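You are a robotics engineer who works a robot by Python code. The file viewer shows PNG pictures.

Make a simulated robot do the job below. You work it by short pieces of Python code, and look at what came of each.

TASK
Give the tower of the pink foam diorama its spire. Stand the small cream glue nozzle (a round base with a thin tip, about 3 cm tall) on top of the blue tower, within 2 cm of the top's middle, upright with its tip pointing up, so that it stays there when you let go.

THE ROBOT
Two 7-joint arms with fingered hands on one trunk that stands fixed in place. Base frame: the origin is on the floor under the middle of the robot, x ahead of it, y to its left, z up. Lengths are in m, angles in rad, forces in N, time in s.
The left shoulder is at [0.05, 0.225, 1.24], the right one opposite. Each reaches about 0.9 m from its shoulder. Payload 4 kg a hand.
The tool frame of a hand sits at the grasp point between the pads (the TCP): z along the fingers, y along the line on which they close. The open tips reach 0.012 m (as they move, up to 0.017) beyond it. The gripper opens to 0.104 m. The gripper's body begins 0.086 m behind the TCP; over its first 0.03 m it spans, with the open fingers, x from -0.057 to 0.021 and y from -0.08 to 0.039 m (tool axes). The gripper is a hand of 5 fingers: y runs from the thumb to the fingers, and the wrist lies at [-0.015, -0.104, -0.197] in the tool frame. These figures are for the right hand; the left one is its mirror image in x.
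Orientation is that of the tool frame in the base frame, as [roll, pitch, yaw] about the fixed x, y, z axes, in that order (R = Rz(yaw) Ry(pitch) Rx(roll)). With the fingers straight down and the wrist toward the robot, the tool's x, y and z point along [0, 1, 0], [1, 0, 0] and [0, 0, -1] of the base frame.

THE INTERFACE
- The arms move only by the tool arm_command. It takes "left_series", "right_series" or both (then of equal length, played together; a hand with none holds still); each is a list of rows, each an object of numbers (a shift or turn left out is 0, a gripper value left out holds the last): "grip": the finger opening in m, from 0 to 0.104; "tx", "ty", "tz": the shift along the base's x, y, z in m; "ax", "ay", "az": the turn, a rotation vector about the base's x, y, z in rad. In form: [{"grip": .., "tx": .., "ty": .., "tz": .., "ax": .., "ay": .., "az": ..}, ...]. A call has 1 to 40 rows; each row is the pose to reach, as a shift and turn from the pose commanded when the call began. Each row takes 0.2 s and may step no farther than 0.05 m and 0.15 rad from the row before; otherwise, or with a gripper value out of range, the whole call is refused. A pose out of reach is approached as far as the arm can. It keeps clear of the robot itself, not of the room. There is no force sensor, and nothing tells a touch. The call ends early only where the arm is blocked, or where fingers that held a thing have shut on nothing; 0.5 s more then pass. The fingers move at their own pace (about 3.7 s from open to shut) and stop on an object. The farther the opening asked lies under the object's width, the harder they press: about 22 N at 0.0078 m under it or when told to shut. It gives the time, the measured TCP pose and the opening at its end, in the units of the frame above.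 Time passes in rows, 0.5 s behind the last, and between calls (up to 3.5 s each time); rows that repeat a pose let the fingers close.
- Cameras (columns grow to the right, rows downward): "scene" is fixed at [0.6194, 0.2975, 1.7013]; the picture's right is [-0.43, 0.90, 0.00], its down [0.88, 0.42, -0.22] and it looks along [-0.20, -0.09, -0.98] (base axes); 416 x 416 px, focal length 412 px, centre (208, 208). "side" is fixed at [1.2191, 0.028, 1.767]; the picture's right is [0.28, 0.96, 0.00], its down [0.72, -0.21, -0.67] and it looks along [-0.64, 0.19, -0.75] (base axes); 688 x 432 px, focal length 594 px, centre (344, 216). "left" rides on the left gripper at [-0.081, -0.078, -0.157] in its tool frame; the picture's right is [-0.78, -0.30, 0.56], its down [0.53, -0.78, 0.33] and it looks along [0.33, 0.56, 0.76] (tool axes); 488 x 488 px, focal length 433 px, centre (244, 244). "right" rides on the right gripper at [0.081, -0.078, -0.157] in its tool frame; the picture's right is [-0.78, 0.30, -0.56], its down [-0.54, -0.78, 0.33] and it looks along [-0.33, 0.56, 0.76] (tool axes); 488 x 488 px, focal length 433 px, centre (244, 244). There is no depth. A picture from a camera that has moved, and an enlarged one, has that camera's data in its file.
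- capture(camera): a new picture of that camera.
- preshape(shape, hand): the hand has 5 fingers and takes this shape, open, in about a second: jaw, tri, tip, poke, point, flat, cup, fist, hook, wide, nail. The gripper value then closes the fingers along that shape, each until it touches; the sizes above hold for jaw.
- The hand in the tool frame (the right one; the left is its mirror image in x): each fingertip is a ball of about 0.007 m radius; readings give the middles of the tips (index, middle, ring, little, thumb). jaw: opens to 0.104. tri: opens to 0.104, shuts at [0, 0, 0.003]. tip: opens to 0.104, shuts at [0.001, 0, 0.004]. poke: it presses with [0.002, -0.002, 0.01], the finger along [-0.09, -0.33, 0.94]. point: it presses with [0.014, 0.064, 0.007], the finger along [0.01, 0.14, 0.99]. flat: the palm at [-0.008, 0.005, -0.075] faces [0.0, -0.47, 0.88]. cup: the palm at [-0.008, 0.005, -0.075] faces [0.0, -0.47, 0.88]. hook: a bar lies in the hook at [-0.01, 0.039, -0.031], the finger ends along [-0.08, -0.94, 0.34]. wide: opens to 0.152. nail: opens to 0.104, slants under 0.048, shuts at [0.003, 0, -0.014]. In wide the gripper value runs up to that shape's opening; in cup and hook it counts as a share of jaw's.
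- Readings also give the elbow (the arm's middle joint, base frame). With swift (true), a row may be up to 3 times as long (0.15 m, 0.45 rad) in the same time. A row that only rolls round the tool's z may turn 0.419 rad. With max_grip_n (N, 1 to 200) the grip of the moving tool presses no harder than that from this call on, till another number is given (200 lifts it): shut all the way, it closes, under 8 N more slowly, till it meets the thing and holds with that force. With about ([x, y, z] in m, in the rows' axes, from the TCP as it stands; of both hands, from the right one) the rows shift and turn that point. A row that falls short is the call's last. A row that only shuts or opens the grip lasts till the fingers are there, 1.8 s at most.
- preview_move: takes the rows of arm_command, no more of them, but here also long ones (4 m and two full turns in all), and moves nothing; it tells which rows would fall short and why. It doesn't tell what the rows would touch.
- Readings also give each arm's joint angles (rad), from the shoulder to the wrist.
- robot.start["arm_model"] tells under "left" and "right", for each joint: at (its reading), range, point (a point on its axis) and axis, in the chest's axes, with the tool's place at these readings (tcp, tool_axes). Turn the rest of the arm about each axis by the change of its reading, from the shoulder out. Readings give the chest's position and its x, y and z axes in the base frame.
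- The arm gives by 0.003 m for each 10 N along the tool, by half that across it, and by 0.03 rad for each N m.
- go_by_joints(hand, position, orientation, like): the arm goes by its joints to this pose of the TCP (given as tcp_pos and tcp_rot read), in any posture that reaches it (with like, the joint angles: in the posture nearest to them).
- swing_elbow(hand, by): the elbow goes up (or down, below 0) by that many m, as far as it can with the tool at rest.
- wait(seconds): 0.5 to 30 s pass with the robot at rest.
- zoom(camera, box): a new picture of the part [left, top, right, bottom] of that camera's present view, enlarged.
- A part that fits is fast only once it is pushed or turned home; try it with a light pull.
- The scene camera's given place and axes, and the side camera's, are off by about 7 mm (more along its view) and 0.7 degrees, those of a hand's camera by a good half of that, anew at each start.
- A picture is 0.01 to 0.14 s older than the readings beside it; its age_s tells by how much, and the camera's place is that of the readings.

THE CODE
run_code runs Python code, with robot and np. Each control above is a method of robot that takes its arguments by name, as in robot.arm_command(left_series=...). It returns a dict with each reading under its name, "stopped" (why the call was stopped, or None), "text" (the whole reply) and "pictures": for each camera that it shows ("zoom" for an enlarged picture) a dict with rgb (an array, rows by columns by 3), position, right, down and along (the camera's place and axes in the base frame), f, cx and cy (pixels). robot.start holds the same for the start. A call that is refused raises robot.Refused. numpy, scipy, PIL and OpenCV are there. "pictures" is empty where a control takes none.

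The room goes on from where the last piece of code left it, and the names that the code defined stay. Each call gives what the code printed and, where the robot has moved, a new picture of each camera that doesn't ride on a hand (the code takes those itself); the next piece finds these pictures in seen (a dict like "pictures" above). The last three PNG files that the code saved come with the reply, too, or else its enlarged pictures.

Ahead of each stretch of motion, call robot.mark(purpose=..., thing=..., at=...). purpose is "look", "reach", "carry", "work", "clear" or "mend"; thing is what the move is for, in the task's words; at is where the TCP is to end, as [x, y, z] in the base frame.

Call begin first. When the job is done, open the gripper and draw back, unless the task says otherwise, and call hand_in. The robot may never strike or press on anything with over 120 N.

Request:
begin()

```text
The code runs in /workdir/runs/start0.
time: 0.0
left_tcp_pos: [0.4318, 0.4736, 1.108]
left_tcp_rot: [-3.141, -0.001, 1.925]
left_grip_width: 0.1038
left_shape: jaw
left_fingertips: [[-0.0055, 0.0585, 0.0041], [0.0109, 0.0586, 0.0043], [0.0278, 0.0598, 0.0004], [0.0428, 0.0575, -0.0192], [0.0003, -0.059, 0.0016]]
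left_joint angles: [-0.15, 1.314, 0.541, 2.135, 1.094, -1.559, 0.719]
left_elbow: [0.0552, 0.563, 1.1618]
right_tcp_pos: [0.5935, -0.0015, 1.0694]
right_tcp_rot: [-3.139, 0.0, 1.926]
right_grip_width: 0.104
right_shape: jaw
right_fingertips: [[0.0056, 0.0576, 0.0036], [-0.0105, 0.0586, 0.004], [-0.028, 0.0593, 0.0001], [-0.0418, 0.0566, -0.0196], [-0.0005, -0.0592, 0.0022]]
right_joint angles: [1.155, 0.293, -0.941, 1.679, 0.73, -1.59, 0.679]
right_elbow: [0.3656, -0.3112, 1.114]
chest position: [-0.0003, 0.0001, 1.2413]
chest axes: [[1.0, 0.0, 0.0], [0.0, 1.0, 0.0], [0.0, 0.0, 1.0]]
at 0 s; pictures: scene, side
```

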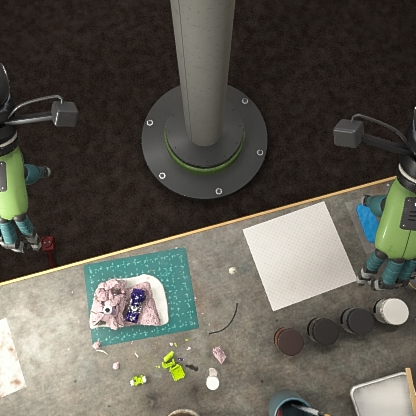

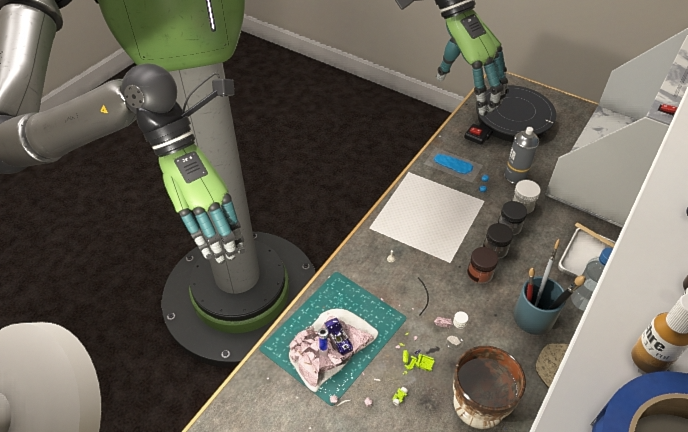

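```python
from PIL import Image
import json
print(robot.start.keys())
for k,v in robot.start['pictures'].items():
    print(k,{a:(b if a!='rgb' else b.shape) for a,b in v.items()})
print(json.dumps(robot.start['arm_model']))
def save(p,name):
    Image.fromarray(np.asarray(p['rgb']).astype(np.uint8)).save(name)
z1=robot.zoom(camera='scene',box=[70,240,250,400]); p=z1['pictures']['zoom']; save(p,'a.png');print({a:(b if a!='rgb' else b.shape) for a,b in p.items()})
z2=robot.zoom(camera='side',box=[260,230,480,420]); p=z2['pictures']['zoom']; save(p,'b.png');print({a:(b if a!='rgb' else b.shape) for a,b in p.items()})
```

```text
dict_keys(['stopped', 'text', 'time', 'left_tcp_pos', 'left_tcp_rot', 'left_grip_width', 'left_shape', 'left_fingertips', 'left_joint angles', 'left_elbow', 'right_tcp_pos', 'right_tcp_rot', 'right_grip_width', 'right_shape', 'right_fingertips', 'right_joint angles', 'right_elbow', 'chest position', 'chest axes', 'pictures', 'arm_model'])
scene {'position': array([0.6194, 0.2975, 1.7013]), 'right': array([-0.426 ,  0.9047,  0.    ]), 'down': array([ 0.8833,  0.4159, -0.2163]), 'along': array([-0.1957, -0.0922, -0.9763]), 'f': 412.4, 'cx': 208.0, 'cy': 208.0, 'age_s': 0.058, 'rgb': (416, 416, 3)}
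right {'position': array([0.492 , 0.05  , 1.2267]), 'right': array([ 0.5462, -0.6261,  0.5565]), 'down': array([-0.5425, -0.7706, -0.3345]), 'along': array([ 0.6383, -0.1192, -0.7605]), 'f': 432.7, 'cx': 244.0, 'cy': 244.0, 'age_s': 0.024, 'rgb': (488, 488, 3)}
left {'position': array([0.3857, 0.3699, 1.2644]), 'right': array([-0.0093, -0.8316, -0.5552]), 'down': array([-0.9139,  0.2324, -0.3329]), 'along': array([ 0.4059,  0.5043, -0.7622]), 'f': 432.7, 'cx': 244.0, 'cy': 244.0, 'age_s': 0.046, 'rgb': (488, 488, 3)}
side {'position': array([1.2191, 0.028 , 1.767 ]), 'right': array([0.2799, 0.96  , 0.    ]), 'down': array([ 0.7154, -0.2086, -0.6668]), 'along': array([-0.6402,  0.1866, -0.7452]), 'f': 593.5, 'cx': 344.0, 'cy': 216.0, 'age_s': 0.08, 'rgb': (432, 688, 3)}
{"left": {"at": [-0.15027, 1.31441, 0.54158, 2.13489, 1.0938, -1.55771, 0.7196], "range": [[-1.15192, 2.96706], [-0.40143, 2.56563], [-2.56563, 2.56563], [0.03491, 2.51327], [-2.86234, 2.86234], [-2.00713, 2.00713], [-3.00197, 3.00197]], "point": [[0.05, 0.155, 0.0], [0.05, 0.225, 0.0], [0.046, 0.3266, -0.0263], [0.0552, 0.5662, -0.0804], [0.1488, 0.541, -0.0341], [0.3282, 0.4497, 0.0651], [0.3592, 0.4612, 0.0212]], "axis": [[0.0, -1.0, 0.0], [0.9887, 0.0, -0.1497], [0.038, -0.9673, 0.2507], [0.3855, -0.2172, -0.8968], [-0.7994, 0.4067, -0.4422], [-0.2324, -0.888, -0.3967], [-0.5644, -0.209, 0.7986]], "slides": [false, false, false, false, false, false, false], "tcp": [0.4313, 0.4719, -0.1321], "tool_axes": [[-0.3473, 0.9378, 0.0], [0.9378, 0.3473, 0.0001], [0.0001, 0.0, -1.0]]}, "right": {"at": [1.15506, 0.29252, -0.94143, 1.67918, 0.72972, -1.58965, 0.67928], "range": [[-1.15192, 2.96706], [-0.40143, 2.56563], [-2.56563, 2.56563], [0.03491, 2.51327], [-2.86234, 2.86234], [-2.00713, 2.00713], [-3.00197, 3.00197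]], "point": [[0.05, -0.155, 0.0], [0.05, -0.225, 0.0], [0.142, -0.2553, -0.0406], [0.3656, -0.3104, -0.1265], [0.4213, -0.2299, -0.0821], [0.5007, -0.0503, 0.0264], [0.5317, -0.0388, -0.0175]], "axis": [[0.0, -1.0, 0.0], [-0.4039, 0.0, -0.9148], [0.8759, -0.2883, -0.3868], [0.1712, -0.5637, 0.8081], [0.3536, 0.8007, 0.4836], [0.7407, -0.5554, 0.3781], [0.5645, 0.2094, -0.7984]], "slides": [false, false, false, false, false, false, false], "tcp": [0.5935, 0.0002, -0.1708], "tool_axes": [[-0.3474, 0.9377, 0.0002], [0.9377, 0.3474, 0.0004], [0.0003, 0.0004, -1.0]]}}
{'position': array([0.6194, 0.2975, 1.7013]), 'right': array([-0.426 ,  0.9047,  0.    ]), 'down': array([ 0.8833,  0.4159, -0.2163]), 'along': array([-0.1957, -0.0922, -0.9763]), 'f': 953.1, 'cx': 318.9, 'cy': -50.8, 'age_s': 0.058, 'rgb': (416, 416, 3)}
{'position': array([1.2191, 0.028 , 1.767 ]), 'right': array([0.2799, 0.96  , 0.    ]), 'down': array([ 0.7154, -0.2086, -0.6668]), 'along': array([-0.6402,  0.1866, -0.7452]), 'f': 1349.3, 'cx': 284.9, 'cy': -31.8, 'age_s': 0.08, 'rgb': (432, 688, 3)}
at 0 s; pictures: a.png, b.png
```

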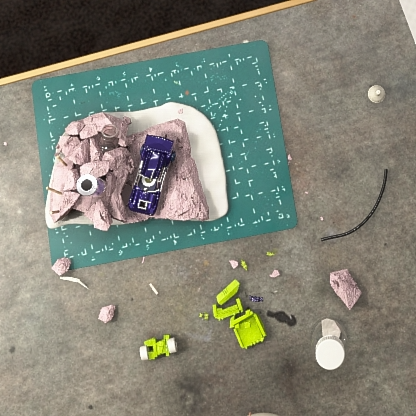

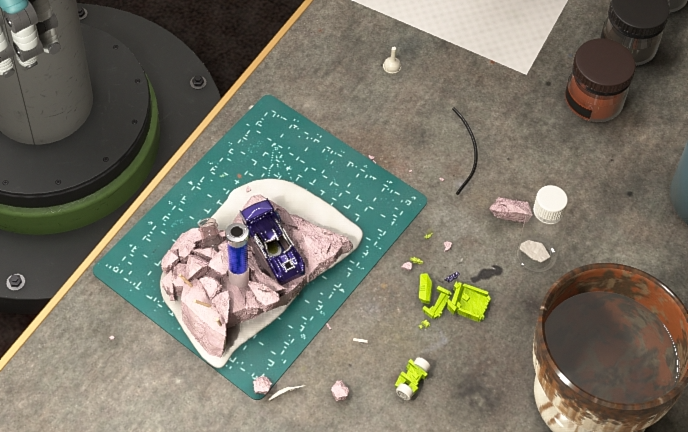

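```python
Z={}
def zoomc(cam,c,hw,hh=None,name=None):
    hh=hh or hw
    p=robot.zoom(camera=cam,box=[c[0]-hw,c[1]-hh,c[0]+hw,c[1]+hh])['pictures']['zoom']
    return p
Z['sc_n']=zoomc('scene',(232,270),20)
Z['sc_t']=zoomc('scene',(108,310),24)
Z['si_n']=zoomc('side',(391,257),32,20)
Z['si_t']=zoomc('side',(323,340),40,25)
for k,p in Z.items(): print(k,p['f'],p['cx'],p['cy'],p['rgb'].shape)
Image.fromarray(np.hstack([Z['sc_n']['rgb'],Z['sc_t']['rgb']]).astype(np.uint8)).save('a.png')
save(Z['si_n'],'b.png');save(Z['si_t'],'c.png')
```

```text
sc_n 4288.8 -41.6 -436.8 (416, 416, 3)
sc_t 3574.0 1074.7 -676.0 (416, 416, 3)
si_n 6379.6 -161.2 -224.8 (432, 688, 3)
si_t 5103.7 524.6 -850.4 (432, 688, 3)
at 0 s; pictures: a.png, b.png, c.png
```

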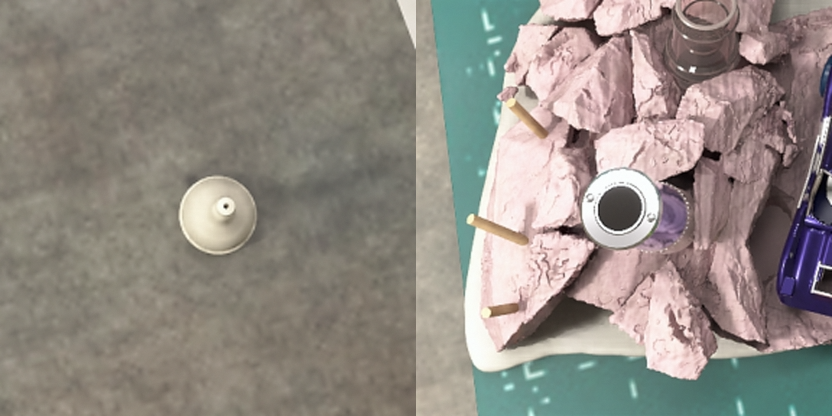

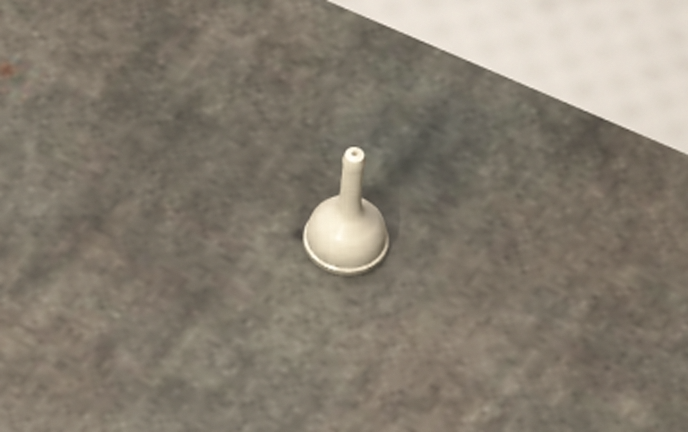

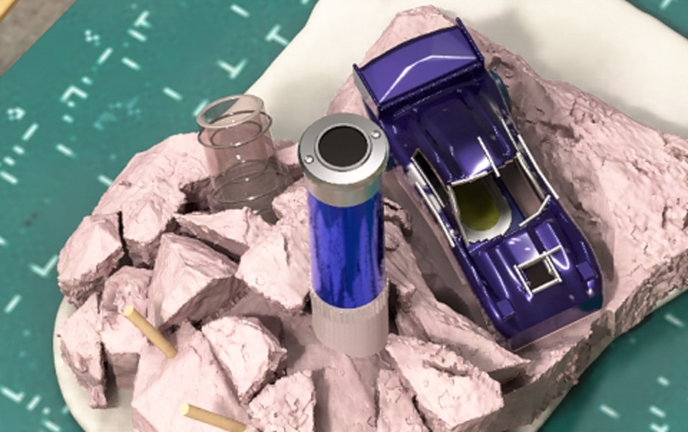

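```python
def ray(p,u,v):
    d=p['along']+p['right']*(u-p['cx'])/p['f']+p['down']*(v-p['cy'])/p['f']
    return np.array(p['position']),d/np.linalg.norm(d)
def tri(*rs):
    A=np.zeros((3,3));b=np.zeros(3)
    for o,d in rs:
        M=np.eye(3)-np.outer(d,d);A+=M;b+=M@o
    x=np.linalg.solve(A,b)
    return x,[np.linalg.norm(np.cross(x-o,d)) for o,d in rs]
def proj(p,X):
    d=np.array(X)-p['position'];z=d@p['along']
    return np.array([p['cx']+p['f']*(d@p['right'])/z,p['cy']+p['f']*(d@p['down'])/z])
print('noz tip',tri(ray(Z['sc_n'],226.5,206),ray(Z['si_n'],354,154)))
print('noz base',tri(ray(Z['sc_n'],218,215),ray(Z['si_n'],346.5,238)))
print('tower top',tri(ray(Z['sc_t'],620-416,208),ray(Z['si_t'],343,147)))
print('tower screw1',tri(ray(Z['sc_t'],590-416,198),ray(Z['si_t'],309,159)))
print('tower screw2',tri(ray(Z['sc_t'],651-416,217.5),ray(Z['si_t'],376.5,135)))
print('stick',tri(ray(Z['sc_t'],511-416,103),ray(Z['si_t'],129,311)))
print('stick2',tri(ray(Z['sc_t'],471-416,219),ray(Z['si_t'],185,409)))
L=robot.capture(camera='left')['pictures']['left'];R=robot.capture(camera='right')['pictures']['right']
save(L,'a.png');save(R,'b.png')
```

```text
noz tip (array([0.54391063, 0.3216721 , 0.84664813]), [np.float64(0.0017156598545469202), np.float64(0.0017156598545469677)])
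noz base (array([0.5441166 , 0.32160341, 0.82174946]), [np.float64(0.001809412120227871), np.float64(0.0018094121202276248)])
tower top (array([0.71741108, 0.1367448 , 0.90724193]), [np.float64(0.0010458102004003958), np.float64(0.001045810200400351)])
tower screw1 (array([0.7182646 , 0.12985311, 0.90741178]), [np.float64(0.0009621663720857103), np.float64(0.000962166372085607)])
tower screw2 (array([0.71638556, 0.14366414, 0.90677642]), [np.float64(0.001069605757190182), np.float64(0.0010696057571903056)])
stick (array([0.7132576 , 0.09281746, 0.85870595]), [np.float64(0.0008208787264044991), np.float64(0.0008208787264044757)])
stick2 (array([0.73937666, 0.09803246, 0.86293063]), [np.float64(0.0008736826992287354), np.float64(0.0008736826992287972)])
at 0 s; pictures: a.png, b.png
```

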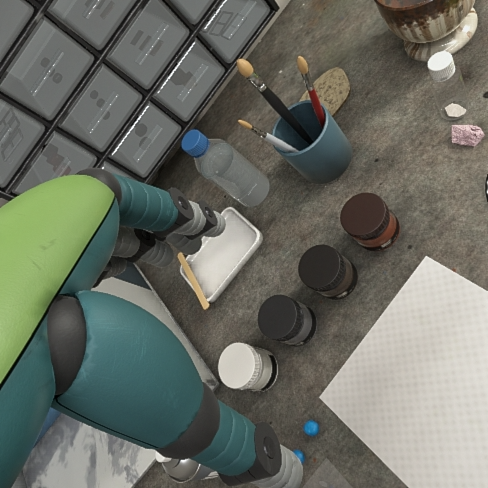

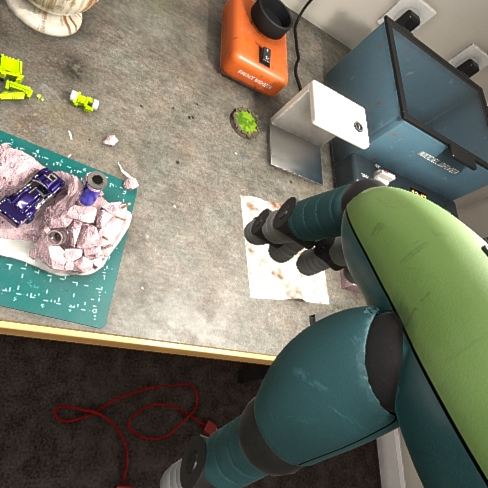

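```python
from scipy.spatial.transform import Rotation as Rot
Z['r_t']=zoomc('right',(94,186),40)
save(Z['r_t'],'a.png')
save(zoomc('left',(200,245),60),'b.png')
save(zoomc('side',(470,70),80,50),'c.png')
print(proj(Z['r_t'],[0.7174,0.1367,0.9072]))
p0=np.array(robot.start['left_tcp_pos'])
for yaw in [1.925,1.57,1.2]:
  for yaw2 in [1.57,1.2,0.8]:
    rows=[]
    for P,y in [([0.544,0.322,0.90],yaw),([0.544,0.322,0.845],yaw),([0.544,0.322,0.95],yaw),([0.717,0.137,0.97],yaw2),([0.717,0.137,0.93],yaw2)]:
        d=np.array(P)-p0
        rows.append(dict(tx=d[0],ty=d[1],tz=d[2],az=y-1.925))
    r=robot.preview_move(left_series=rows)
    print(yaw,yaw2,r['text'])
```

```text
[395.05173027  21.40772648]
1.925 1.57 every row is in reach
left fingertips at the last pose, as now bent (base frame): [[0.775, 0.129, 0.927], [0.776, 0.146, 0.926], [0.777, 0.163, 0.93], [0.774, 0.178, 0.949], [0.658, 0.135, 0.928]]
1.925 1.2 every row is in reach
left fingertips at the last pose, as now bent (base frame): [[0.768, 0.109, 0.927], [0.776, 0.124, 0.926], [0.783, 0.14, 0.93], [0.785, 0.155, 0.949], [0.662, 0.157, 0.928]]
1.925 0.8 every row is in reach
left fingertips at the last pose, as now bent (base frame): [[0.754, 0.091, 0.927], [0.767, 0.102, 0.926], [0.779, 0.114, 0.93], [0.787, 0.126, 0.949], [0.674, 0.176, 0.928]]
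1.57 1.57 every row is in reach
left fingertips at the last pose, as now bent (base frame): [[0.775, 0.129, 0.927], [0.776, 0.146, 0.926], [0.777, 0.163, 0.93], [0.774, 0.178, 0.949], [0.658, 0.135, 0.928]]
1.57 1.2 every row is in reach
left fingertips at the last pose, as now bent (base frame): [[0.768, 0.109, 0.927], [0.776, 0.124, 0.926], [0.783, 0.14, 0.93], [0.785, 0.155, 0.949], [0.662, 0.157, 0.928]]
1.57 0.8 every row is in reach
left fingertips at the last pose, as now bent (base frame): [[0.754, 0.091, 0.927], [0.767, 0.102, 0.926], [0.779, 0.114, 0.93], [0.787, 0.126, 0.949], [0.674, 0.176, 0.928]]
1.2 1.57 every row is in reach
left fingertips at the last pose, as now bent (base frame): [[0.775, 0.129, 0.927], [0.776, 0.146, 0.926], [0.777, 0.163, 0.93], [0.774, 0.178, 0.949], [0.658, 0.135, 0.928]]
1.2 1.2 every row is in reach
left fingertips at the last pose, as now bent (base frame): [[0.768, 0.109, 0.927], [0.776, 0.124, 0.926], [0.783, 0.14, 0.93], [0.785, 0.155, 0.949], [0.662, 0.157, 0.928]]
1.2 0.8 every row is in reach
left fingertips at the last pose, as now bent (base frame): [[0.754, 0.091, 0.927], [0.767, 0.102, 0.926], [0.779, 0.114, 0.93], [0.787, 0.126, 0.949], [0.674, 0.176, 0.928]]
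at 0 s; pictures: scene, side, a.png, b.png, c.png
```

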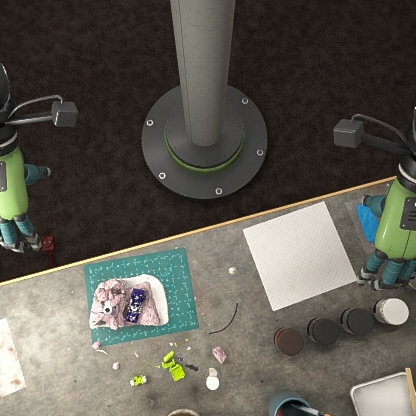

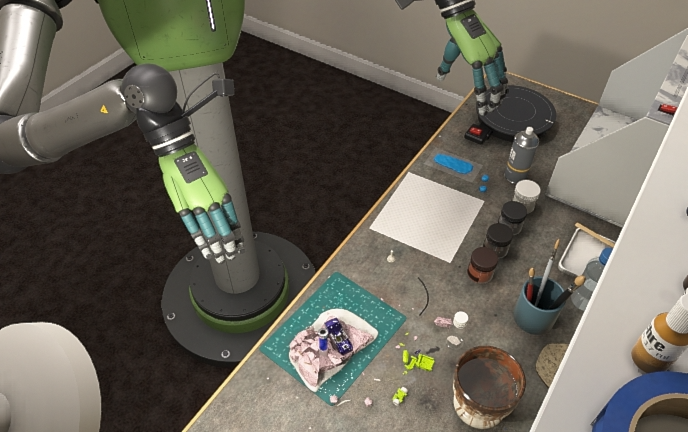

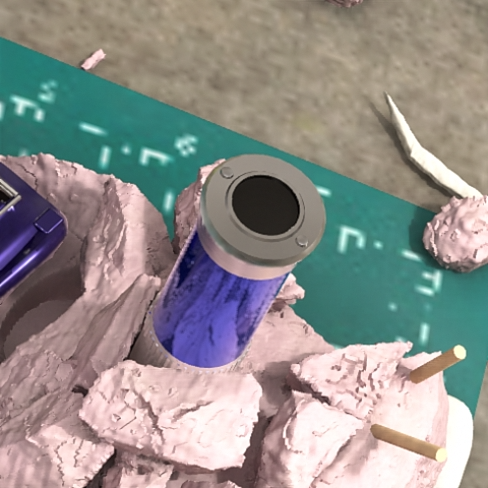

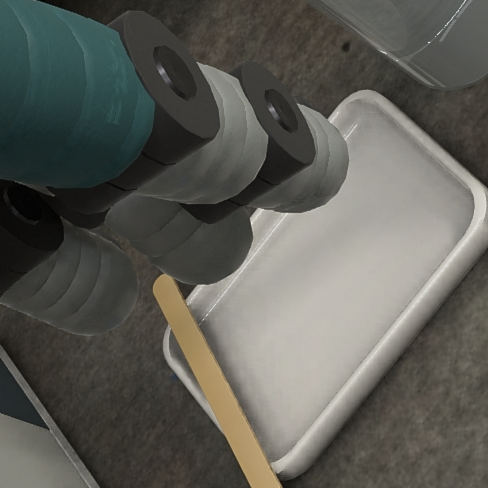

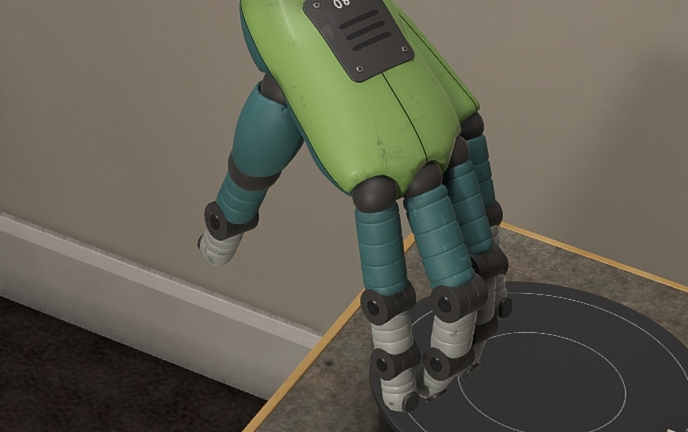

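```python
a=ray(Z['sc_t'],620-416,208);b=ray(Z['si_t'],343,147);c=ray(Z['r_t'],266,204)
print(tri(a,c),tri(b,c),tri(a,b,c),sep='\n')
print({k:v for k,v in Z['r_t'].items() if k!='rgb'})
import cv2
def mosaic(cam,n):
    base=robot.capture(camera=cam)['pictures'][cam]
    H,W=base['rgb'].shape[:2]
    out=np.zeros((H*n,W*n,3),np.uint8)
    for i in range(n):
        for j in range(n):
            p=robot.zoom(camera=cam,box=[W*j/n,H*i/n,W*(j+1)/n,H*(i+1)/n])['pictures']['zoom']
            out[i*H:(i+1)*H,j*W:(j+1)*W]=p['rgb']
            e=(p['cx']+j*W-base['cx']*n,p['cy']+i*H-base['cy']*n)
            if max(abs(e[0]),abs(e[1]))>0.2: print('off',e)
    m=dict(base);m.update(rgb=out,f=p['f'],cx=base['cx']*n,cy=base['cy']*n)
    return m
M={}
M['scene']=mosaic('scene',4);M['side']=mosaic('side',4);M['right']=mosaic('right',2);M['left0']=mosaic('left',2)
save(M['scene'],'a.png');save(M['right'],'b.png');save(M['left0'],'c.png')
```

```text
(array([0.71831544, 0.1308363 , 0.85578269]), [np.float64(0.007263912834722349), np.float64(0.007263912834722265)])
(array([0.70066388, 0.13638224, 0.87591949]), [np.float64(0.0052626487099950905), np.float64(0.005262648709995176)])
(array([0.70836859, 0.13418076, 0.88086912]), [np.float64(0.012256038875959916), np.float64(0.008202705893403738), np.float64(0.009761201712932115)])
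{'position': array([0.492 , 0.05  , 1.2267]), 'right': array([ 0.5462, -0.6261,  0.5565]), 'down': array([-0.5425, -0.7706, -0.3345]), 'along': array([ 0.6383, -0.1192, -0.7605]), 'f': 2639.6, 'cx': 1159.0, 'cy': 597.8, 'age_s': 0.024}
at 0 s; pictures: a.png, b.png, c.png
```

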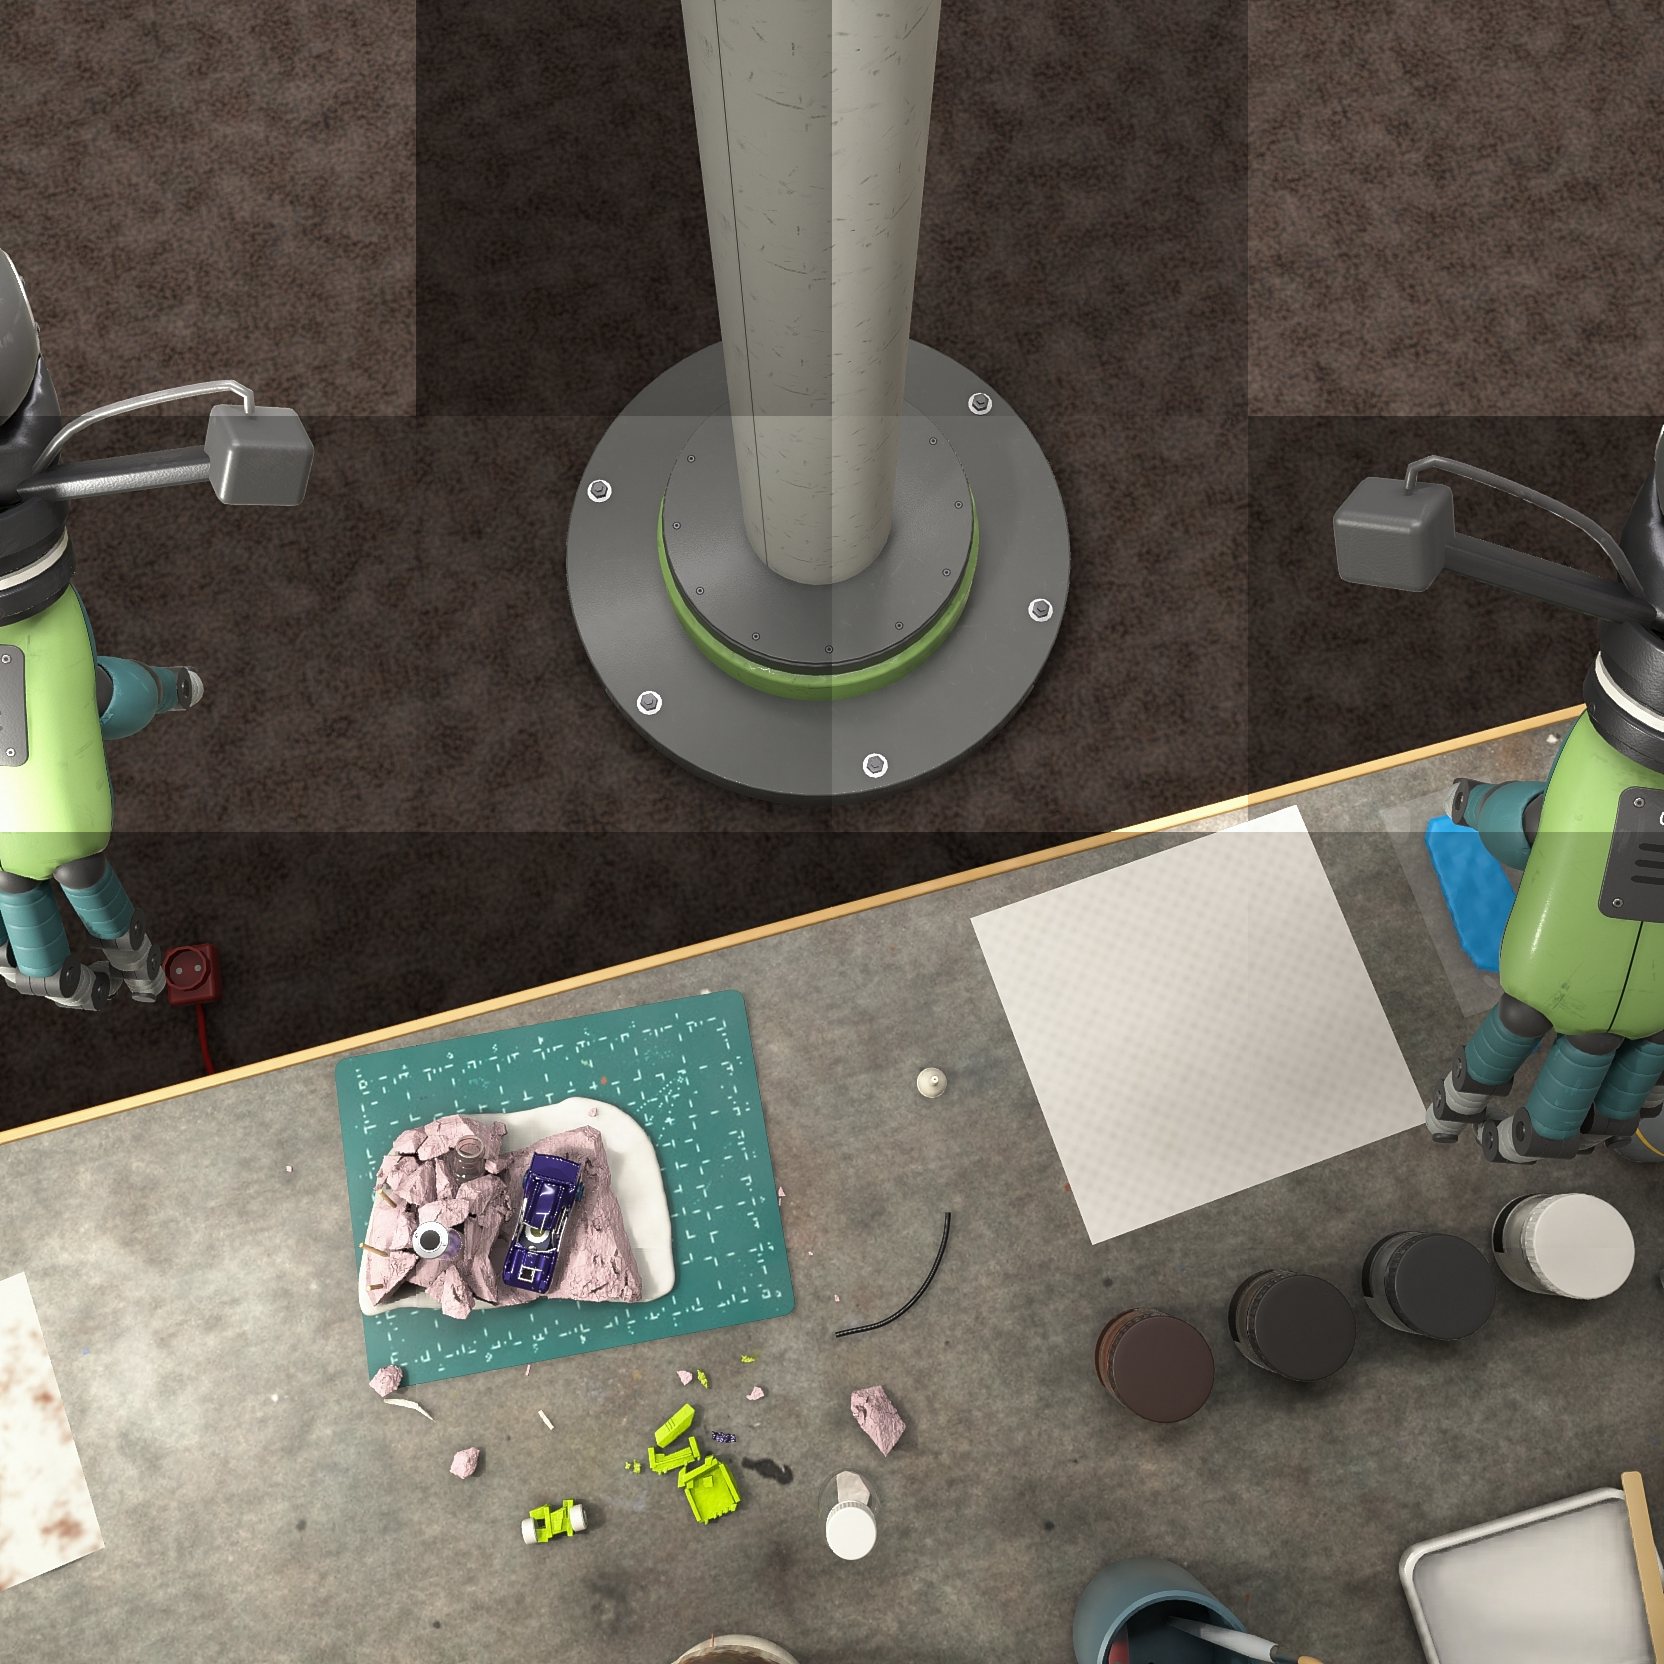

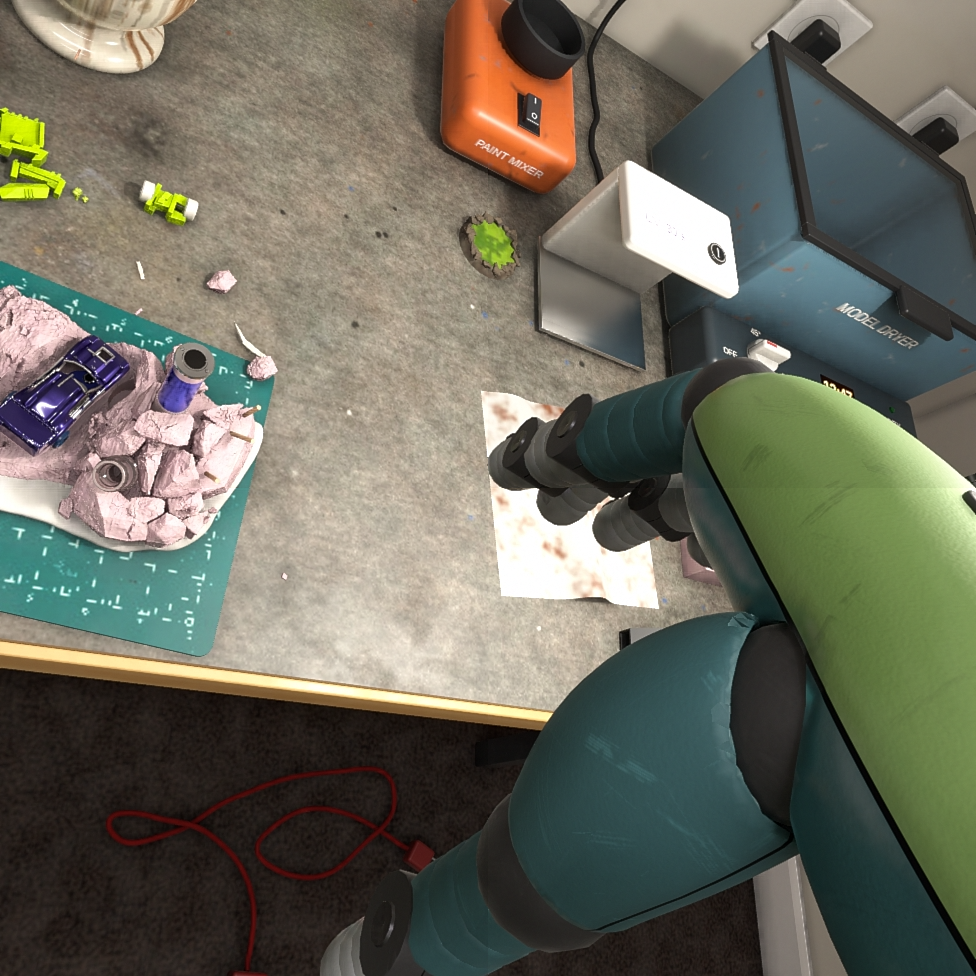

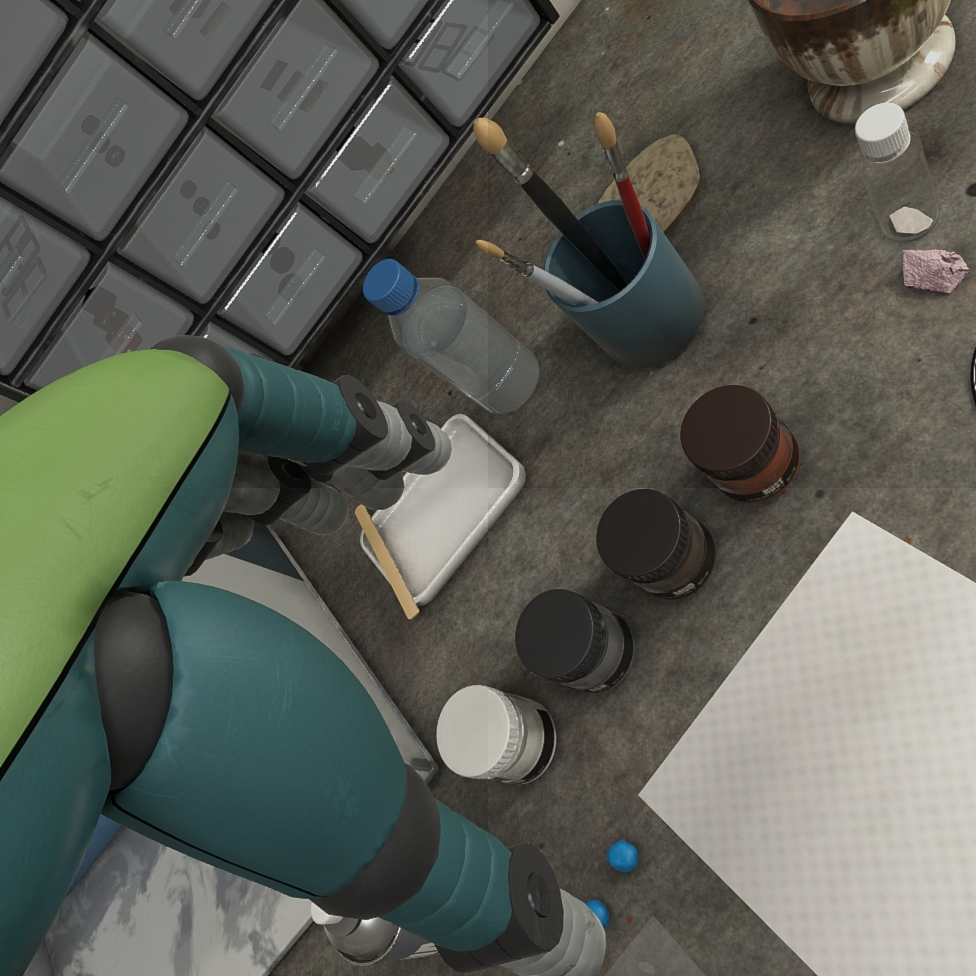

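```python
def gray(p):
    g=cv2.cvtColor(np.asarray(p['rgb']).astype(np.uint8),cv2.COLOR_RGB2GRAY).astype(np.float32)
    return g
def Kmat(p): # continuous pixel coords (pixel centre = i+0.5)
    return np.array([[p['f'],0,p['cx']],[0,p['f'],p['cy']],[0,0,1]])
def Rcam(p):
    Rm=np.array([p['right'],p['down'],p['along']]);U,_,Vt=np.linalg.svd(Rm);return U@Vt
def Hplane(p,z,x0,y0,res):
    A=np.array([[0,res,x0],[res,0,y0],[0,0,z]],float)  # (col,row,1)->(x,y,z)
    A[:,2]-=p['position']
    return Kmat(p)@Rcam(p)@A
X0,Y0,RES=0.3,-0.25,0.0006
def rect(p,z):
    H=Hplane(p,z,X0,Y0,RES);S=np.array([[1,0,-.5],[0,1,-.5],[0,0,1]])
    g=cv2.warpPerspective(gray(p),S@H,(1900,1300),flags=cv2.INTER_LINEAR|cv2.WARP_INVERSE_MAP)
    m=cv2.warpPerspective(np.ones(p['rgb'].shape[:2],np.uint8),S@H,(1900,1300),flags=cv2.INTER_NEAREST|cv2.WARP_INVERSE_MAP)
    lg=np.log(g+8);hp=cv2.GaussianBlur(lg,(0,0),1.0)-cv2.GaussianBlur(lg,(0,0),12)
    sd=np.sqrt(cv2.GaussianBlur(hp**2,(0,0),15))+0.01
    return np.clip(128+45*hp/sd,0,255).astype(np.uint8),cv2.erode(m,np.ones((15,15),np.uint8)),H
sift=cv2.SIFT_create(12000)
def feats(p,z):
    g,m,H=rect(p,z);k,d=sift.detectAndCompute(g,m);return np.array([q.pt for q in k]),d,H,g,m
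def ap(H,P):
    q=np.c_[P,np.ones(len(P))]@H.T;return q[:,:2]/q[:,2:]
def match(Fa,Fb):
    ms=cv2.BFMatcher().knnMatch(Fa[1],Fb[1],k=2)
    g=[(m.queryIdx,m.trainIdx) for m,n in ms if m.distance<0.8*n.distance]
    A=Fa[0][[i for i,j in g]];B=Fb[0][[j for i,j in g]]
    ok=np.linalg.norm(A-B,axis=1)<90;A=A[ok];B=B[ok]
    if len(A)<12: return None
    Hh,inl=cv2.findHomography(A,B,cv2.RANSAC,1.2);inl=inl.ravel()>0
    if inl.sum()<12: return None
    return ap(Fa[2],A[inl]),ap(Fb[2],B[inl]),np.median(B[inl]-A[inl],0)*RES
F={k:feats(v,0.80) for k,v in M.items()}
MT={}
ks=list(M)
for i in range(len(ks)):
    for j in range(i+1,len(ks)):
        r=match(F[ks[i]],F[ks[j]])
        if r: MT[ks[i],ks[j]]=r;print(ks[i],ks[j],len(r[0]),r[2])
Image.fromarray(M['side']['rgb'][400:1600,500:1700]).save('a.png')
```

```text
scene side 1580 [ 0.00882887 -0.0099199 ]
scene right 603 [-0.00446396 -0.0307199 ]
scene left0 869 [ 0.01042654 -0.02434351]
side right 264 [-0.00917181 -0.02022711]
side left0 644 [ 0.0023358  -0.01485114]
at 0 s; pictures: a.png
```

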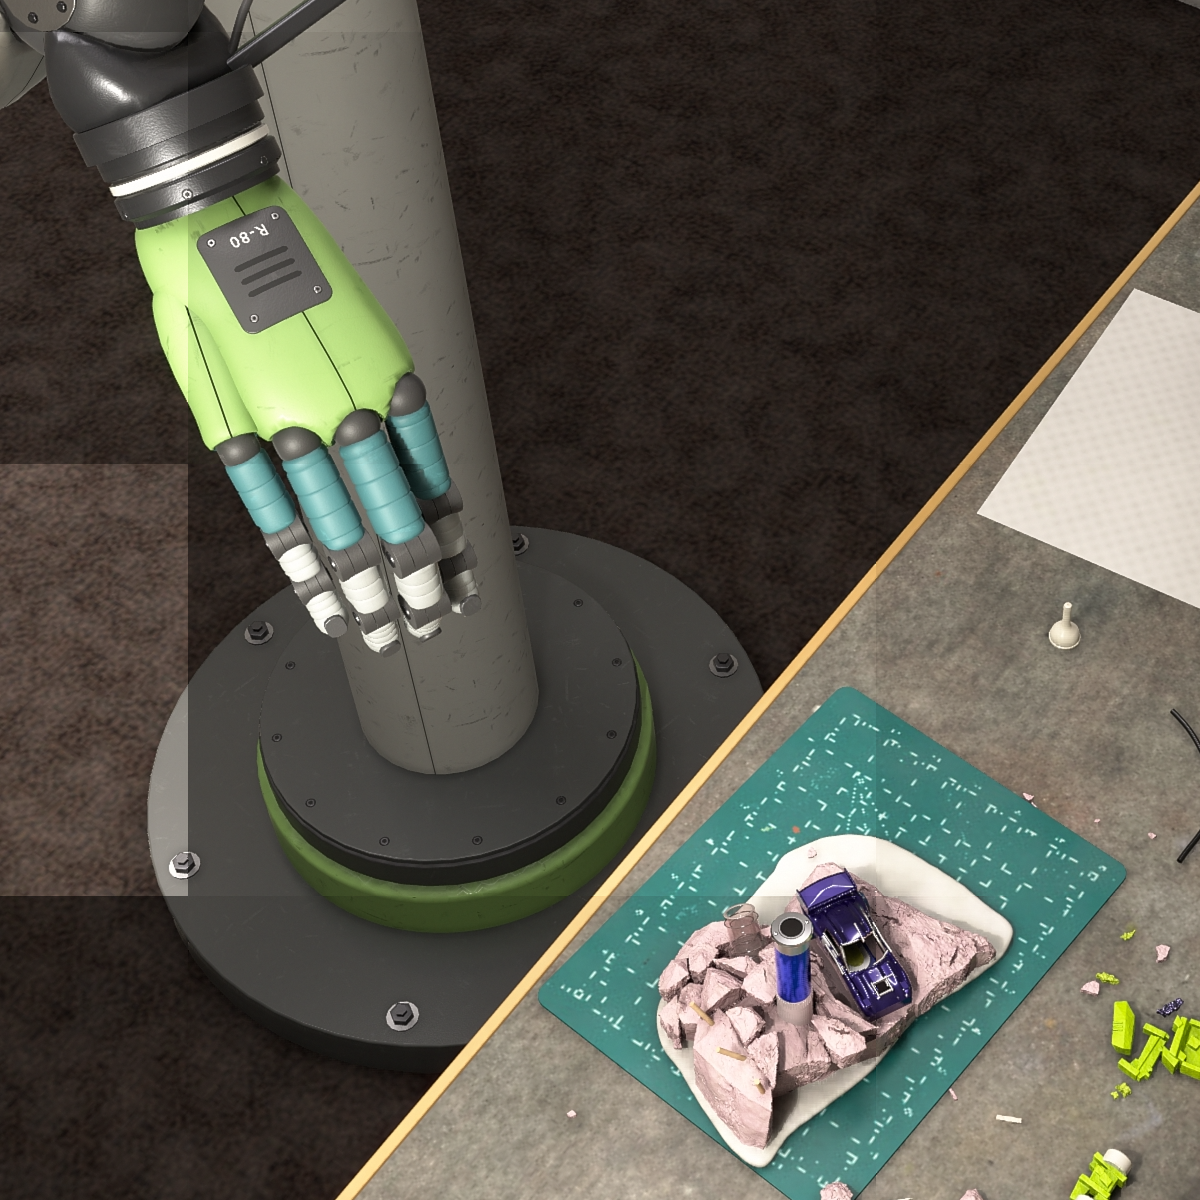

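```python
from scipy.optimize import least_squares
CAMS=['scene','side','right','left']
def camof(k): return [c for c in CAMS if k.startswith(c)][0]
def corr(p,e,e2=None):
    Rc=Rcam(p); q={k:v for k,v in p.items()}
    e=np.array(e)+(0 if e2 is None else np.array(e2))
    q['position']=np.array(p['position'])+Rc.T@e[:3]
    R2=(Rc.T@Rot.from_rotvec(e[3:]).as_matrix()).T
    q['right'],q['down'],q['along']=R2
    return q
def onplane(p,UV,z):
    d=p['along'][None]+np.outer((UV[:,0]-p['cx'])/p['f'],p['right'])+np.outer((UV[:,1]-p['cy'])/p['f'],p['down'])
    t=(z-p['position'][2])/d[:,2];return p['position'][None]+d*t[:,None]
def projN(p,X):
    d=np.atleast_2d(X)-p['position'];z=d@p['along']
    return np.c_[p['cx']+p['f']*(d@p['right'])/z,p['cy']+p['f']*(d@p['down'])/z]
o=np.array([500,400])
PED=[('scene',0,[-80,-20,40,100,160],np.array([(599,491),(649.5,702.5),(875,765.5),(1040.5,609.5),(980,404)])),
('side',0,[-140,-80,-20,100],np.array([(259,633),(183,865),(402.5,1016),(724,665)])+o),
('scene',1,list(range(-90,151,30)),np.array([(691,458.5),(676.5,525),(700,590.5),(756,636.5),(829,649),(899,625.5),(946.5,572),(958.5,505),(933,440.5)])),
('side',1,list(range(-120,121,30)),np.array([(290,665),(277,737),(310.5,803),(384,841),(477.5,840),(561,800),(611.5,734),(616.5,662),(578,603)])+o)]
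def notmat(k,UV):
    im=cv2.blur(M[k]['rgb'],(15,15)).astype(int);c=im[np.clip(UV[:,1].astype(int),0,im.shape[0]-1),np.clip(UV[:,0].astype(int),0,im.shape[1]-1)]
    return (c.max(1)-c.min(1))<0.25*c.max(1)
def solveBA(extra=None):
    hv=[k for k in M if camof(k) in('left','right')]
    rng=np.random.default_rng(0);MM={}
    for (a,b),r in MT.items():
        idx=np.where(notmat(a,r[0]))[0];idx=rng.permutation(idx)[:250];MM[a,b]=(r[0][idx],r[1][idx])
    def unpack(x):
        E={c:x[6*i:6*i+6] for i,c in enumerate(CAMS)}
        V={k:x[31+6*i:37+6*i] for i,k in enumerate(hv)}
        return E,V,{k:corr(M[k],E[camof(k)],V.get(k)) for k in M}
    def res(x):
        E,V,C=unpack(x);z=x[24];r=[]
        for c in CAMS:
            s=1 if c in('scene','side') else 0.55
            r+=[E[c][:3]/(s*np.array([.007,.007,.012])),E[c][3:]/(s*0.0122)]
        for k in hv: r+=[V[k][:3]/0.0008,V[k][3:]/0.002]
        for (a,b),(A,B) in MM.items():
            r.append((onplane(C[a],A,z)-onplane(C[b],B,z))[:,:2].ravel()/0.0004)
        for k,i,ang,UV in PED:
            rad,h,ph=x[25+3*i:28+3*i];t=np.radians(ang)+ph
            r.append((projN(C[k],np.c_[rad*np.cos(t),rad*np.sin(t),np.full(len(t),h)])-UV).ravel()/0.8)
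        if extra: r+=extra(E,V,C,z)
        return np.concatenate(r)
    x0=np.zeros(31+6*len(hv));x0[24]=0.8;x0[25:31]=[.24,.04,0,.14,.12,0]
    s=least_squares(res,x0,loss='soft_l1',f_scale=2,x_scale=0.01)
    cov=np.linalg.inv(s.jac.T@s.jac);sd=np.sqrt(np.diag(cov))
    E,V,C=unpack(s.x)
    for i,c in enumerate(CAMS): print(c,np.round(E[c]*1000,1),np.round(sd[6*i:6*i+6]*1000,1))
    for k in V: print(k,np.round(V[k]*1000,1))
    print('table',s.x[24],sd[24],'ped',s.x[25:31],'rms',np.sqrt(np.mean(s.fun**2)))
    return E,V,C,s.x[24]
np.set_printoptions(precision=4,suppress=True,linewidth=150)
E,V,C,ZT=solveBA()
def report():
    cs=lambda k:corr(Z[k],E['scene']);ci=lambda k:corr(Z[k],E['side'])
    print('noz tip',tri(ray(cs('sc_n'),226.5,206),ray(ci('si_n'),354,154)))
    print('noz base',tri(ray(cs('sc_n'),218,215),ray(ci('si_n'),346.5,238)))
    print('tower top',tri(ray(cs('sc_t'),620-416,208),ray(ci('si_t'),343,147),ray(corr(Z['r_t'],E['right'],V['right']),266,204)))
report()
```

```text
scene [  6.1 -11.1   4.5   1.5   2.6  -4.3] [2.1 3.1 4.1 0.5 0.8 3. ]
side [ -4.6  -3.1   3.5 -10.   -3.9  -8.1] [4.  4.  6.  0.3 2.  2.3]
right [ 0.7 -3.8  0.9  2.5  3.9 -5. ] [2.3 2.2 3.5 2.6 2.2 2.9]
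left [ 7.1 -2.  -1.7 -1.3  2.4  3.2] [2.6 2.1 3.5 2.5 2.2 2.9]
right [ 0.  -0.1  0.   0.2  0.3 -0.4]
left0 [ 0.2 -0.1 -0.  -0.1  0.2  0.3]
table 0.7808457851479669 0.00472512208880553 ped [ 0.2444  0.0508 -0.0097  0.1428  0.1431  0.0005] rms 0.3039032640248228
noz tip (array([0.524 , 0.3235, 0.8085]), [np.float64(8.166493547033009e-05), np.float64(8.166493547037991e-05)])
noz base (array([0.5242, 0.3235, 0.7823]), [np.float64(5.048210203246644e-05), np.float64(5.04821020323834e-05)])
tower top (array([0.7056, 0.133 , 0.8761]), [np.float64(0.00016954193359570985), np.float64(0.00014405189186326214), np.float64(0.0001791657801126657)])
at 0 s; pictures: none, as the robot has not moved
```

```python
cmd=dict(p=np.array(robot.start['left_tcp_pos'],float),yaw=1.925,g=0.104)
def ss(t): return t*t*(3-2*t)
def show(r):
    print({k:r[k] for k in r if k.startswith('left') or k in('stopped','time')})
def play(P,Y=None,G=None,**kw):
    rows=[]
    for i,p in enumerate(P):
        d=np.array(p)-cmd['p'];row=dict(tx=float(d[0]),ty=float(d[1]),tz=float(d[2]))
        if Y is not None: row['az']=float(Y[i]-cmd['yaw'])
        if G is not None: row['grip']=float(G[i])
        rows.append(row)
    r=robot.arm_command(left_series=rows,**kw)
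    cmd['p']=np.array(P[-1],float)
    if Y is not None: cmd['yaw']=Y[-1]
    if G is not None: cmd['g']=G[-1]
    show(r);return r
robot.mark(purpose='reach',thing='small cream glue nozzle',at=[0.524,0.3235,0.805])
r=robot.preshape(shape='tip',hand='left');show(r)
n=14;T=ss(np.arange(1,n+1)/n)
a=cmd['p'].copy();c=np.array([0.524,0.3235,0.85]);b=np.array([0.524,0.3235,0.97])
P=[(1-t)**2*a+2*t*(1-t)*b+t*t*c for t in T]
r1=play(P,[1.925+(1.4-1.925)*t for t in T],[0.024]*n)
M['left1']=mosaic('left',2);save(M['left1'],'a.png')
save(zoomc('side',(391,225),80,50),'b.png')
```

```text
{'stopped': None, 'time': 0.9, 'left_tcp_pos': [0.4318, 0.4736, 1.1081], 'left_tcp_rot': [-3.141, -0.001, 1.925], 'left_grip_width': 0.1031, 'left_shape': 'tip', 'left_fingertips': [[-0.0011, 0.0586, 0.003], [0.0089, -0.004, -0.0426], [0.0256, -0.0067, -0.0521], [0.0371, -0.0077, -0.0551], [0.0003, -0.059, 0.0016]], 'left_joint angles': [-0.15, 1.314, 0.541, 2.135, 1.094, -1.559, 0.721], 'left_elbow': [0.0552, 0.563, 1.1618]}
{'stopped': None, 'time': 4.1, 'left_tcp_pos': [0.5229, 0.3213, 0.8503], 'left_tcp_rot': [-3.14, 0.0, 1.397], 'left_grip_width': 0.0234, 'left_shape': 'tip', 'left_fingertips': [[-0.0001, 0.0181, 0.0043], [0.0084, -0.005, -0.0466], [0.0248, -0.0065, -0.0563], [0.0372, -0.008, -0.0625], [-0.0001, -0.0202, 0.0026]], 'left_joint angles': [-1.161, 2.321, 0.314, 1.855, 0.215, -0.37, 1.955], 'left_elbow': [0.2827, 0.4773, 1.319], "left joints allow a turn about the tool's z of": [0.175, -0.524]}
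at 4 s; pictures: scene, side, a.png, b.png
```

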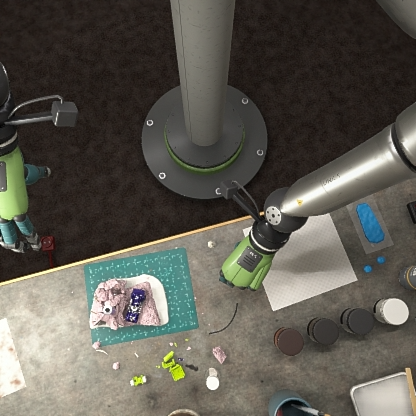

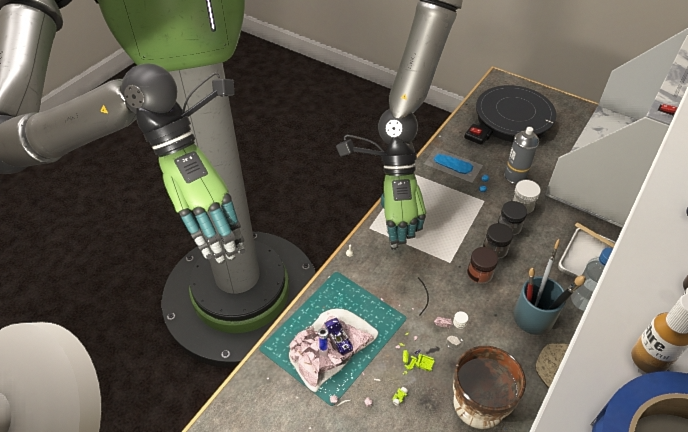

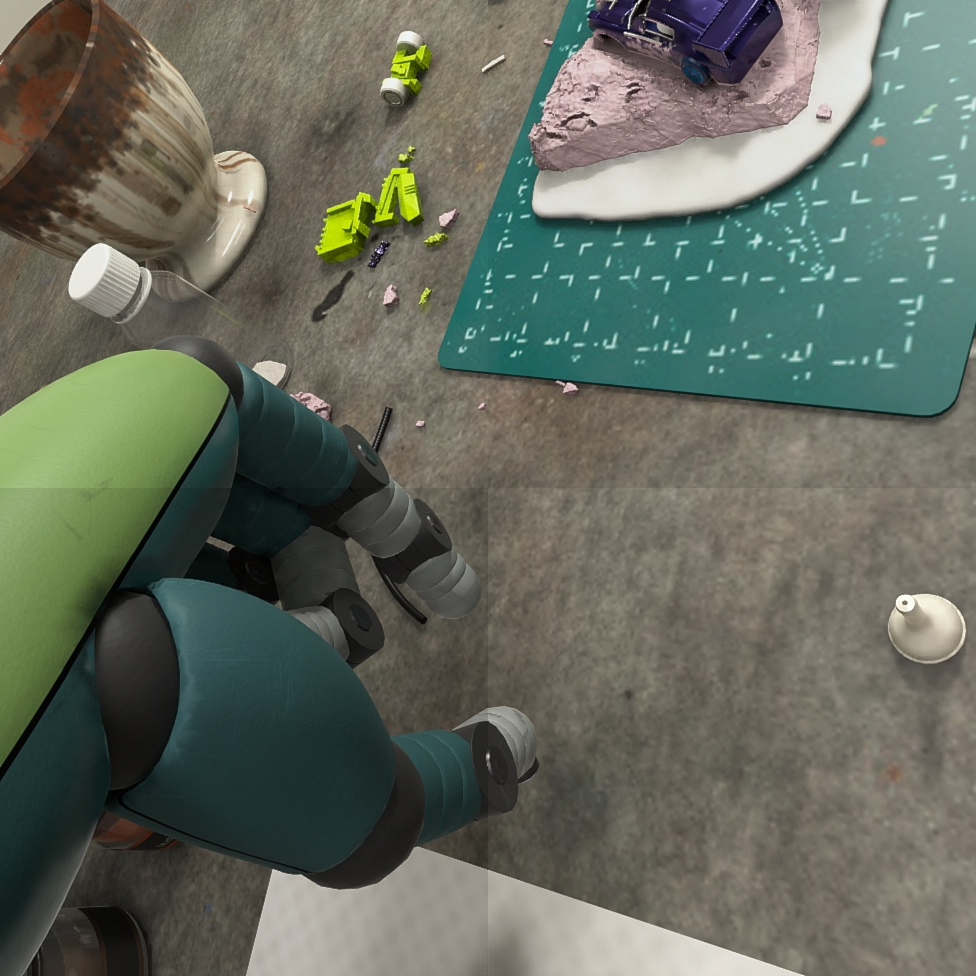

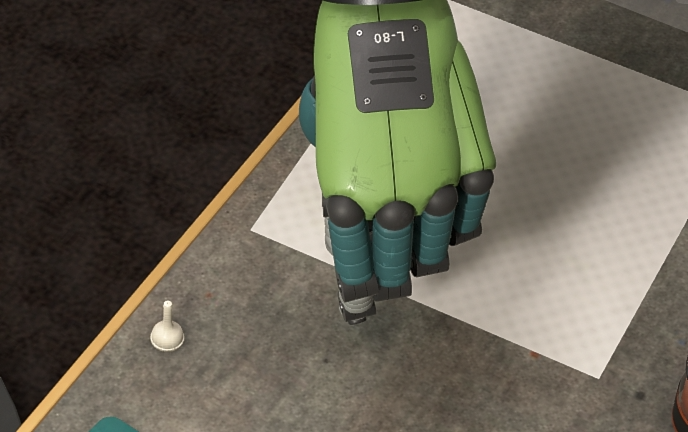

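```python
F['left1']=feats(M['left1'],0.781)
for k in ['scene','side','left0']:
    F[k]=feats(M[k],0.781)
    r=match(F[k],F['left1'])
    if r: MT[k,'left1']=r;print(k,len(r[0]),r[2])
E,V,C,ZT=solveBA();report()
Z['sc_n2']=zoomc('scene',(211,244),20)
Z['si_n2']=zoomc('side',(349,251),32,20)
Z['l_n2']=zoomc('left',(458,314),30)
save(Z['sc_n2'],'a.png');save(Z['si_n2'],'b.png');save(Z['l_n2'],'c.png')
```

```text
scene 442 [ 0.0102 -0.0071]
side 466 [-0.0035  0.0135]
left0 132 [0.0039 0.0121]
scene [  6.1 -13.7   6.6   1.7   2.7  -4.7] [1.9 2.1 3.7 0.4 0.7 2.8]
side [ -5.9  -6.1   8.7 -10.   -4.2  -8.3] [3.5 3.2 4.3 0.3 1.9 2.2]
right [ 0.1 -2.9 -1.2  2.7  3.7 -5.3] [2.2 1.9 3.1 2.5 2.2 2.8]
left [ 7.9 -1.1 -3.7 -2.   3.4  3.3] [2.3 1.7 3.2 2.1 1.7 2.5]
right [ 0.  -0.1 -0.   0.2  0.3 -0.4]
left0 [ 0.3 -0.1 -0.2  0.2 -0.7 -0. ]
left1 [-0.   0.   0.2 -0.4  1.   0.3]
table 0.784095724709346 0.003996597087518249 ped [ 0.2432  0.0576 -0.0093  0.1421  0.1494  0.0009] rms 0.3104942038720863
noz tip (array([0.5215, 0.322 , 0.8116]), [np.float64(8.016820839544415e-05), np.float64(8.016820839554904e-05)])
noz base (array([0.5216, 0.3221, 0.7855]), [np.float64(5.1474021641040314e-05), np.float64(5.1474021641208786e-05)])
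tower top (array([0.7023, 0.1326, 0.8789]), [np.float64(0.0001554150694298584), np.float64(0.00013289100487373697), np.float64(0.00016683590775916335)])
at 4 s; pictures: a.png, b.png, c.png
```

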